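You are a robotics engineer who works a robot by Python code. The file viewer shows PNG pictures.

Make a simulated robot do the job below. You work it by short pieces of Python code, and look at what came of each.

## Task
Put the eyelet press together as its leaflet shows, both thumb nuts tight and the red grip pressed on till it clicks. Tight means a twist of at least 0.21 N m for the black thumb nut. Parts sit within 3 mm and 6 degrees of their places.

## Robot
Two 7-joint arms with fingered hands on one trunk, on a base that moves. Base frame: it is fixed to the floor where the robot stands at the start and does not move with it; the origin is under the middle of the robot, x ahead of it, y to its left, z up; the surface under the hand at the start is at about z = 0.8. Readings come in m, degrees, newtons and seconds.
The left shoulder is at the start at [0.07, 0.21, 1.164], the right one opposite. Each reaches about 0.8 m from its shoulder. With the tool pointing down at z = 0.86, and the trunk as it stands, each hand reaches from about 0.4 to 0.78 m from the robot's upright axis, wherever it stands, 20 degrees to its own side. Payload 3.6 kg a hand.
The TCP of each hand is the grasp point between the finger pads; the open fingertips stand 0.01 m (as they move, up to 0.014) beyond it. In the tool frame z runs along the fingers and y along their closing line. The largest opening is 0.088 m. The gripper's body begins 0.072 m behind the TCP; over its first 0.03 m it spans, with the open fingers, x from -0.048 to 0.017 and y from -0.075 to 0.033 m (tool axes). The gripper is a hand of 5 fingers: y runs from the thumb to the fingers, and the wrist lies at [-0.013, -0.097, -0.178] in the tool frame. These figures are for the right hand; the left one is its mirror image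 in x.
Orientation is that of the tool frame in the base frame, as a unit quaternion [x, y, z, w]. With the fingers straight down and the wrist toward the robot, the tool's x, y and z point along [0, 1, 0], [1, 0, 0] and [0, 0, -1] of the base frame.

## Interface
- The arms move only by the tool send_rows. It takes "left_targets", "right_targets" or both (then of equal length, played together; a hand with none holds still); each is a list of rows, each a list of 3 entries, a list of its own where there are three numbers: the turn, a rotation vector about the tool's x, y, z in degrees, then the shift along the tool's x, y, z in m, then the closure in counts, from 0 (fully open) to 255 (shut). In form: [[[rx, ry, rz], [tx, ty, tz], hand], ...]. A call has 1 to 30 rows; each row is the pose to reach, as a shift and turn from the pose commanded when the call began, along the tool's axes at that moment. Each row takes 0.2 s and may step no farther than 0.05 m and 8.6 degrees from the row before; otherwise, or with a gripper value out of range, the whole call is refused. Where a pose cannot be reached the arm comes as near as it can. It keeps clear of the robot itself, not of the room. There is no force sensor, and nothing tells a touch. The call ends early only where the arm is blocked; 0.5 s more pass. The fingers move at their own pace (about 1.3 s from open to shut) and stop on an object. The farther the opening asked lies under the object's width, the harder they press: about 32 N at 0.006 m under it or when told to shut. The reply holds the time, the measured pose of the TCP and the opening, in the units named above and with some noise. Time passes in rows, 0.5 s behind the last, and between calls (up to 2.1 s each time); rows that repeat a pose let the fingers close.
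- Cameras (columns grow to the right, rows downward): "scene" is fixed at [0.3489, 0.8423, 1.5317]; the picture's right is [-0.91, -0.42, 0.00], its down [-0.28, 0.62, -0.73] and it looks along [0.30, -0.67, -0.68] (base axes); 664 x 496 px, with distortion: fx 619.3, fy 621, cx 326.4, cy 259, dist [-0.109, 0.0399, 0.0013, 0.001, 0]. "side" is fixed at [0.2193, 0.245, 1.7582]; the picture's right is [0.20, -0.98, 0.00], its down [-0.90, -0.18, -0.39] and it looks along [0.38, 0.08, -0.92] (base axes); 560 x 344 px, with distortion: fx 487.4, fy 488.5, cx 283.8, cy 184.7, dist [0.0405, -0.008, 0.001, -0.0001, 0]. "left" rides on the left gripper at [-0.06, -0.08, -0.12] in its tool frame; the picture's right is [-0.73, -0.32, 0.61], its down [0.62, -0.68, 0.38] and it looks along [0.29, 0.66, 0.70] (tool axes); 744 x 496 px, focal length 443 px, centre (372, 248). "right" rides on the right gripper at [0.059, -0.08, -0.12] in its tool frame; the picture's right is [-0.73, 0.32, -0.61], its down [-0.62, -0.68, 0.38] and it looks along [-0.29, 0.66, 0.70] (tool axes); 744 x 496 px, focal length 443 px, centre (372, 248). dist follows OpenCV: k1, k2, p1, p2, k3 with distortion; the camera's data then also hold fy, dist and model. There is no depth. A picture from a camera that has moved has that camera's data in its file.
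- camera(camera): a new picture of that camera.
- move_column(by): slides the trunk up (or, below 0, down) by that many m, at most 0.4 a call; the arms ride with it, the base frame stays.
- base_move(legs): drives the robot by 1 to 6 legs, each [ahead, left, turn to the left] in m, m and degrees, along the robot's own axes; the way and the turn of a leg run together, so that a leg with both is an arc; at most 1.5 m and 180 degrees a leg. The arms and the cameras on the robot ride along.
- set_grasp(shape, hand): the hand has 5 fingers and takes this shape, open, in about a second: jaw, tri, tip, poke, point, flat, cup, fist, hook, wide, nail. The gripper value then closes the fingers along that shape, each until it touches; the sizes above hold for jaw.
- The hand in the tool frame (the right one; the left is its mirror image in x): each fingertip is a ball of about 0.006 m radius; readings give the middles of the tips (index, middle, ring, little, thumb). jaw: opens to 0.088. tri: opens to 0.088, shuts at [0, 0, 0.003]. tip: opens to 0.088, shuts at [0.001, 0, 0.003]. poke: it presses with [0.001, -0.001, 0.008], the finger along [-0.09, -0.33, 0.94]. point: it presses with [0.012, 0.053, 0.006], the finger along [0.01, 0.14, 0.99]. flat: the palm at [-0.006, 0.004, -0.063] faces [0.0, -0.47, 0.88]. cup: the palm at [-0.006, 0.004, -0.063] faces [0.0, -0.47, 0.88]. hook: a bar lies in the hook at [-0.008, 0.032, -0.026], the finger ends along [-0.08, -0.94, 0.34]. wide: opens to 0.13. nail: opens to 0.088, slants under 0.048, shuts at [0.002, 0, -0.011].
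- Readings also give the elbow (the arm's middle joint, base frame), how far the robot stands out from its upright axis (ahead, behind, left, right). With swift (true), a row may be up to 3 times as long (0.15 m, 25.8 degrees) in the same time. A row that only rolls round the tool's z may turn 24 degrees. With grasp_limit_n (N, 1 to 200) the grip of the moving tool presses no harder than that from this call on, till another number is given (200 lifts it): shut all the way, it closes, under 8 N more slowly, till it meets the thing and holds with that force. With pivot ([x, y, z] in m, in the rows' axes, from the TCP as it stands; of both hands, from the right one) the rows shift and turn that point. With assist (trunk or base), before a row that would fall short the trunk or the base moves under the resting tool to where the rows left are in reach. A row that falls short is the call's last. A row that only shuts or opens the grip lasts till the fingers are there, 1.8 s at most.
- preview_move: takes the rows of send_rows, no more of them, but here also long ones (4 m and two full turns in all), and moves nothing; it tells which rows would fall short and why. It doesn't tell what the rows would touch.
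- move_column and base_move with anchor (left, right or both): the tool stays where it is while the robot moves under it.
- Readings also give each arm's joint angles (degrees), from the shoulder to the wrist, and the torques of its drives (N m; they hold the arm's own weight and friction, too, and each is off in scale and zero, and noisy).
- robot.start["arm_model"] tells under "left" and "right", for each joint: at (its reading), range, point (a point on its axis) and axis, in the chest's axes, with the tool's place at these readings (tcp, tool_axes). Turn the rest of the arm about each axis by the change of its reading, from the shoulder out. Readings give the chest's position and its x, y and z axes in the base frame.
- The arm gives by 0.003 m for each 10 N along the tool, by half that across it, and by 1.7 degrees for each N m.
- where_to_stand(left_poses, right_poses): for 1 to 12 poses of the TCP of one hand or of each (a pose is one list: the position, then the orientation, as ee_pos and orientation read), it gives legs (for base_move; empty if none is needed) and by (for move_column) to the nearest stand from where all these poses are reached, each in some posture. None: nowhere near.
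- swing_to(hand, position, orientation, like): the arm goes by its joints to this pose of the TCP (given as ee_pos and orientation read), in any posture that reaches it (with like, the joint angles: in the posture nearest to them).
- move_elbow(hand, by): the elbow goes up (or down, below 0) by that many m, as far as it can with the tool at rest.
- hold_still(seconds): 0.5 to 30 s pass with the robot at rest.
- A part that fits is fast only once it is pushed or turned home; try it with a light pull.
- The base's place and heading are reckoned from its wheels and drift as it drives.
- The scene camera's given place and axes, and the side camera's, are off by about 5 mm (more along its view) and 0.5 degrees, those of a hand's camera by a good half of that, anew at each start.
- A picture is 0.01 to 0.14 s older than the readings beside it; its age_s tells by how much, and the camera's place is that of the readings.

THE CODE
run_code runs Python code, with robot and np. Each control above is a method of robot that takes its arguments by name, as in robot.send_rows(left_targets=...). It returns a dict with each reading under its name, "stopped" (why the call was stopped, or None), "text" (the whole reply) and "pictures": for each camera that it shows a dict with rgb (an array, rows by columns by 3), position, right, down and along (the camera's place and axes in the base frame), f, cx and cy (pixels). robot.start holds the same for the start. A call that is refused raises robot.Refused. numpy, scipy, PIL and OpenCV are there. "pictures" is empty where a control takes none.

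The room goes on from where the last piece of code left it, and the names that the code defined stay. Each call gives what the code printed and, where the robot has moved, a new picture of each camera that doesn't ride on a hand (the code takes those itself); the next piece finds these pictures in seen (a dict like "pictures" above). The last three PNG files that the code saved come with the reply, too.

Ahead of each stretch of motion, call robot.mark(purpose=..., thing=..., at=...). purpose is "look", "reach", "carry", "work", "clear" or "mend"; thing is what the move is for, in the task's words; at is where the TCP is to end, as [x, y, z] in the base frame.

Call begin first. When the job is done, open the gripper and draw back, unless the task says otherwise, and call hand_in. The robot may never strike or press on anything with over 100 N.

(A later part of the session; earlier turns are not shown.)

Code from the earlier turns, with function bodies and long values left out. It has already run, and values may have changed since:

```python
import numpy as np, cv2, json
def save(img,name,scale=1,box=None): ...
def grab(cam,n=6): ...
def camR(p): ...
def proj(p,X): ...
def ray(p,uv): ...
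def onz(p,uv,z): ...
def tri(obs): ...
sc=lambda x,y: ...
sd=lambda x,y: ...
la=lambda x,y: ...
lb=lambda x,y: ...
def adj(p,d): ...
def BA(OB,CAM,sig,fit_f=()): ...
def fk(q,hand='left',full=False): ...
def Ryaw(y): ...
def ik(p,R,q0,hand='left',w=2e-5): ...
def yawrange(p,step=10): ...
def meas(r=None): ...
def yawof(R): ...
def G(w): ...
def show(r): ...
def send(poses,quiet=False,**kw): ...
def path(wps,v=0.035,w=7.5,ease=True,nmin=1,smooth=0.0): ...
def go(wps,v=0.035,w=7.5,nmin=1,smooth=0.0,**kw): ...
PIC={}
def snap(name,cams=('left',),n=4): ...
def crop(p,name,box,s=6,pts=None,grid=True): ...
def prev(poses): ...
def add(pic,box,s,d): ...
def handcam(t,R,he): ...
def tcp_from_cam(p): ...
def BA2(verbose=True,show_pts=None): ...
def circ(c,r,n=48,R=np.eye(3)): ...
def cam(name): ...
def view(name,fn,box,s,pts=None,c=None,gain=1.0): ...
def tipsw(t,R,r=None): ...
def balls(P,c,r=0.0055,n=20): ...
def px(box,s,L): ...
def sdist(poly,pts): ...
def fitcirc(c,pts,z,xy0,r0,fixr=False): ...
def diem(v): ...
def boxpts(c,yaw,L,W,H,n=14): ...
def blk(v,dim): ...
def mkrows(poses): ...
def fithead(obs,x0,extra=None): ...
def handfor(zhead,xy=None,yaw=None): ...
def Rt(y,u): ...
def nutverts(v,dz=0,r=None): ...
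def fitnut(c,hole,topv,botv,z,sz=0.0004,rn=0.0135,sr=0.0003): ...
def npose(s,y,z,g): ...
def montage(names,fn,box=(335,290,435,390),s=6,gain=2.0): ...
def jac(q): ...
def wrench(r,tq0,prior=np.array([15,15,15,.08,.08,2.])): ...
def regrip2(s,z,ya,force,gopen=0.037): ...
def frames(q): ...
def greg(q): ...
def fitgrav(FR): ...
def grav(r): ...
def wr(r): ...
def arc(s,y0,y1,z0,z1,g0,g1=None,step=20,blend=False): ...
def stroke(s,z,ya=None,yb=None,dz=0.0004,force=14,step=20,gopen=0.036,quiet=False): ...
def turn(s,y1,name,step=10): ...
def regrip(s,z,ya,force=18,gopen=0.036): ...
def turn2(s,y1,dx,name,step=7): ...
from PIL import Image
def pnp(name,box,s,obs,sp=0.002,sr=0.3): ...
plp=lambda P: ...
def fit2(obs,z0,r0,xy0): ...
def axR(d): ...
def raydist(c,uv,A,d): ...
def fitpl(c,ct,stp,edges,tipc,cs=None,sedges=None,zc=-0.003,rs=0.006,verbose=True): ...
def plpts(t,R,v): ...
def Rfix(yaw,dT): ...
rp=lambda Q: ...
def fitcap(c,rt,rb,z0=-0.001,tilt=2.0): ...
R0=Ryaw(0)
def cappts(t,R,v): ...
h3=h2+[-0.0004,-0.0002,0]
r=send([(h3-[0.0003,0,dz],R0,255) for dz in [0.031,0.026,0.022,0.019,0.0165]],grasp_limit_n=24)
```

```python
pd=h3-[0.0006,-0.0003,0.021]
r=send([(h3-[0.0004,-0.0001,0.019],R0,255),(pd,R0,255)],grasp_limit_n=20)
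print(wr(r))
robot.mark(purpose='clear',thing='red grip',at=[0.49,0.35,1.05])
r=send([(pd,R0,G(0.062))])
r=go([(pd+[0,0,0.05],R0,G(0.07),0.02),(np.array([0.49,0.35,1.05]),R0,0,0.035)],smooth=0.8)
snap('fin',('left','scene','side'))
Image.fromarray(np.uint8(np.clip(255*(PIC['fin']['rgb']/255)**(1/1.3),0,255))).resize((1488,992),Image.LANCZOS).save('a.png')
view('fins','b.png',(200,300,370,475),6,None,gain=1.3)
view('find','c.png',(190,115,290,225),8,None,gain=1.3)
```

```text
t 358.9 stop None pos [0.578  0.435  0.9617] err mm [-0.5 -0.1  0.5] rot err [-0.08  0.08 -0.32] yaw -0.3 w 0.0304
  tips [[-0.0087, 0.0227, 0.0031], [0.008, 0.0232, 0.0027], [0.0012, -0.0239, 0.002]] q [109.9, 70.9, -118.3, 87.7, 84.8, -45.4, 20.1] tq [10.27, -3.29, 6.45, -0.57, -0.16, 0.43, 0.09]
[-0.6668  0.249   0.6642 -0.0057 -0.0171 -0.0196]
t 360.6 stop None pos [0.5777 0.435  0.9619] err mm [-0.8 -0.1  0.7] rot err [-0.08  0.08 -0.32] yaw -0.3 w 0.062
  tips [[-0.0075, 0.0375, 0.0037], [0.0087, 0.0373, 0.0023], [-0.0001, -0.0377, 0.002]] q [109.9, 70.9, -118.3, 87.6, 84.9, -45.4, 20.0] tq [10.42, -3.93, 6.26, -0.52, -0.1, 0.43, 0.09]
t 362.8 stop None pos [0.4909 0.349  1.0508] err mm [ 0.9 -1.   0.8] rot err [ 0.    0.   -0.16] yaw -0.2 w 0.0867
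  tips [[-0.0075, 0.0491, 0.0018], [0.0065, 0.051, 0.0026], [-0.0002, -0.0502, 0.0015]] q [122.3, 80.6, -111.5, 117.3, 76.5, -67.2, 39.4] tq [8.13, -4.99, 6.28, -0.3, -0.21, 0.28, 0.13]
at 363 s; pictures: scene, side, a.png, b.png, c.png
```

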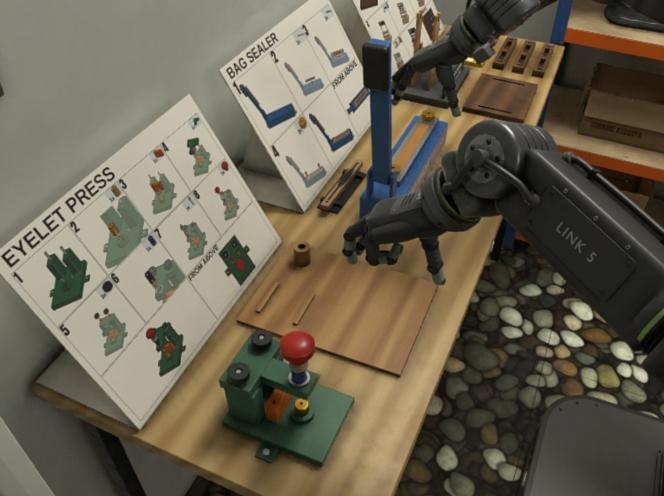

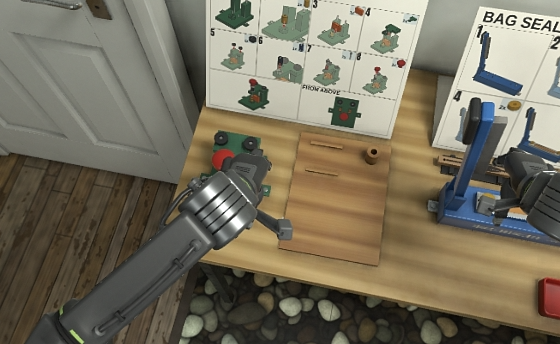

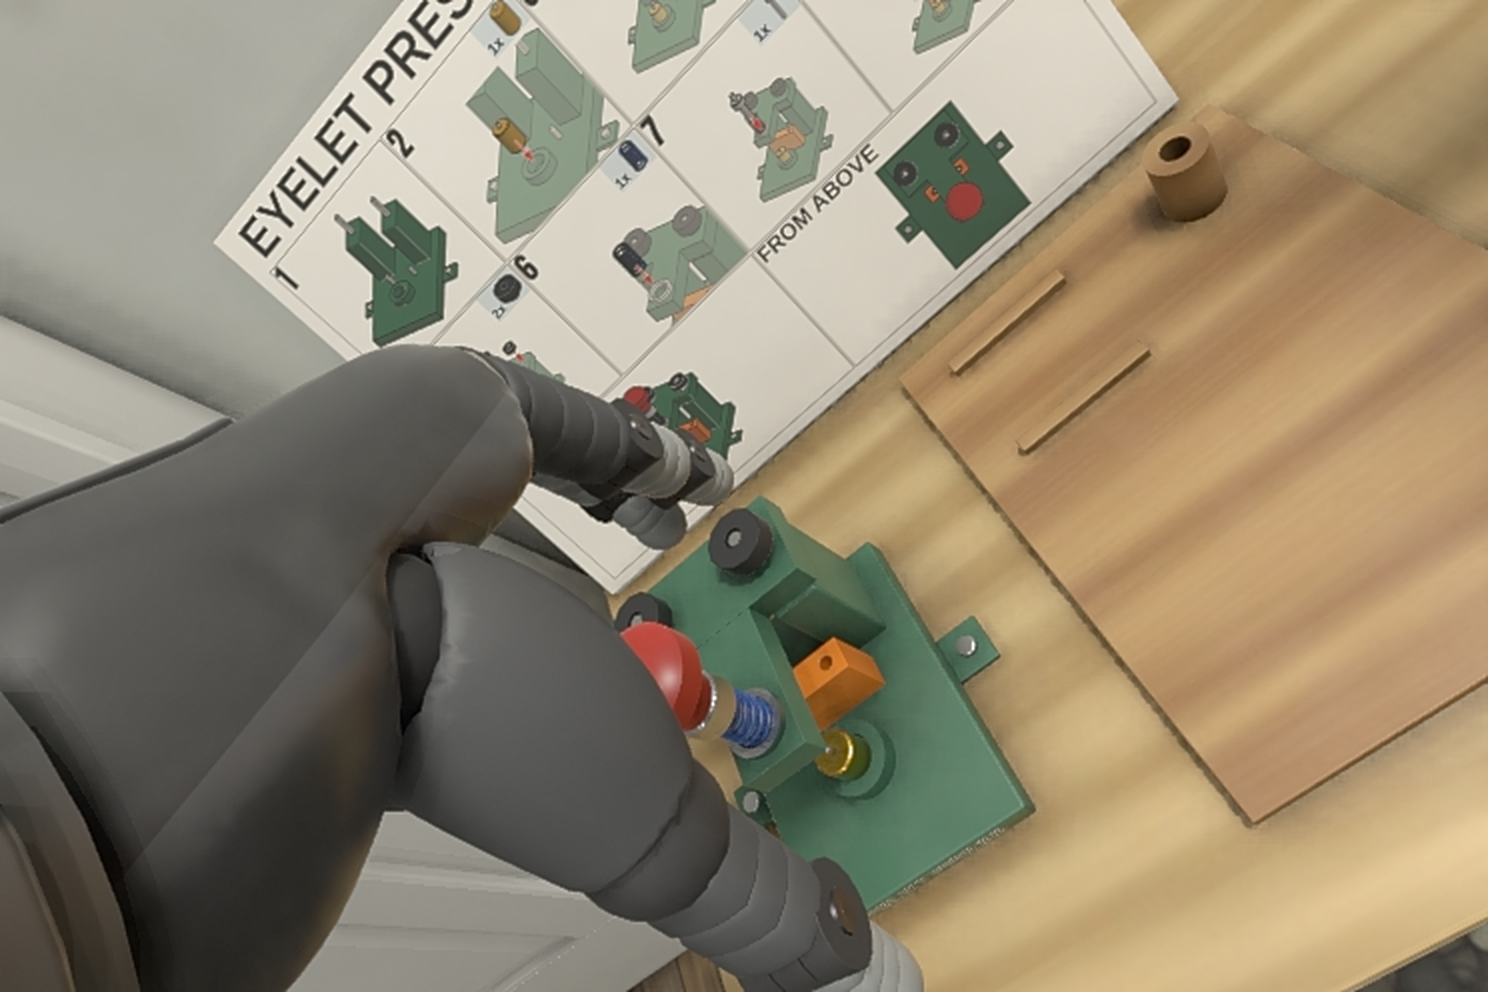

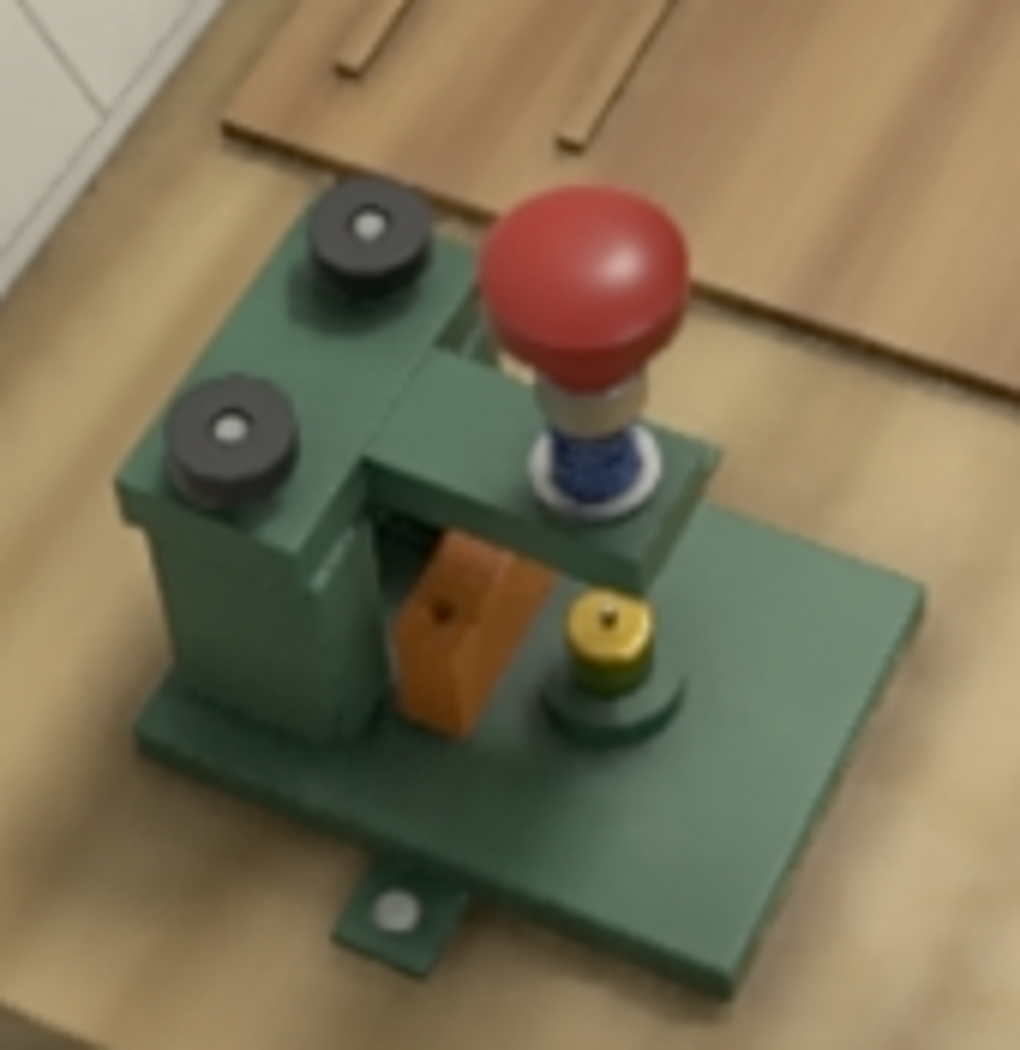

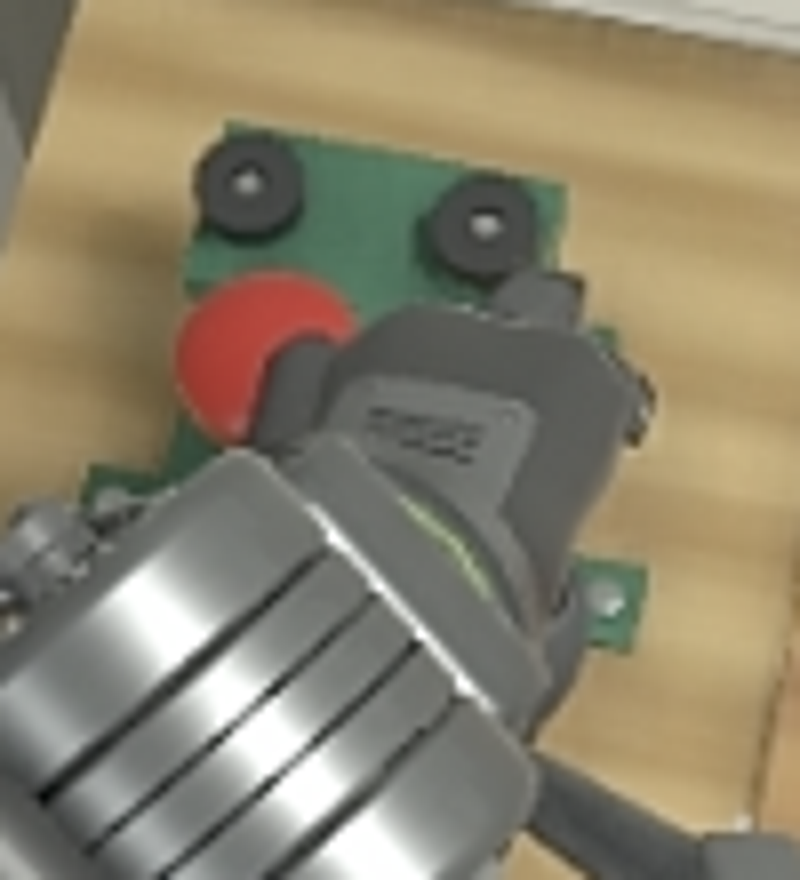

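```python
axx=np.array([0.5778,0.4351])
pp=[circ([*axx,0.9633],0.021,40),circ([*axx,0.9533],0.021,40),circ([*axx,0.9253],0.0118,24),circ([*axx,0.8985],0.0136,24)]
view('fins','a.png',(265,320,335,425),10,pp,gain=1.3)
s0=PIC['S0']['rgb']; s1=PIC['fins']['rgb']
d=np.clip(np.abs(s1-s0).mean(2)*4,0,255)
Image.fromarray(np.uint8(np.hstack([s0,np.dstack([d]*3)]))).save('b.png')
bs=(200,300,370,475)
cap=px(bs,6,[(478,272),(495,222),(545,190),(600,184),(655,202),(688,250),(680,300),(640,338),(580,350),(520,332)])
for z in [0.962,0.9633,0.9645]: print(z,fitcirc(cam('fins'),cap,z,axx,0.021))
```

```text
0.962 (array([0.5782, 0.4334, 0.021 ]), np.float64(0.4))
0.9633 (array([0.5777, 0.4343, 0.021 ]), np.float64(0.4))
0.9645 (array([0.5772, 0.4351, 0.0209]), np.float64(0.4))
at 363 s; pictures: a.png, b.png
```

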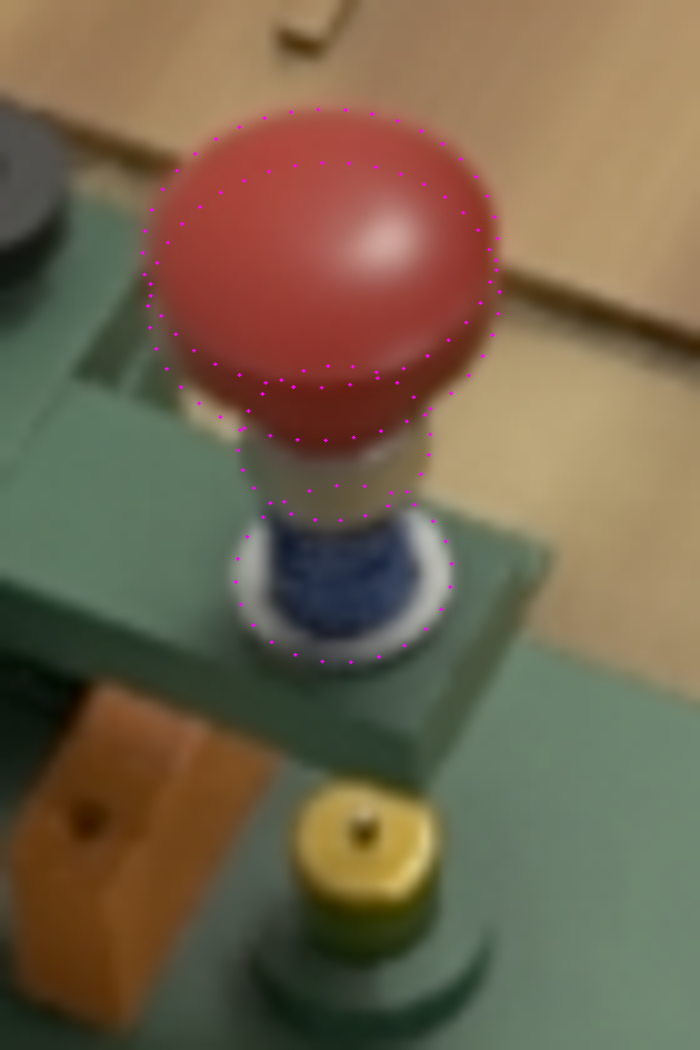

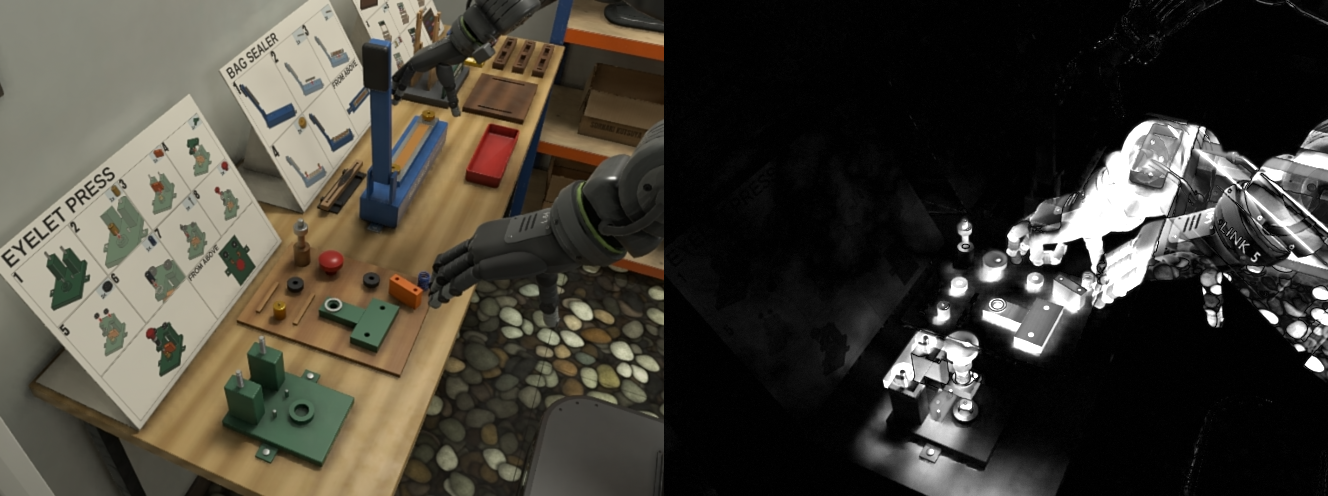

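Request:
hand_in()

```text
Handed in.
```

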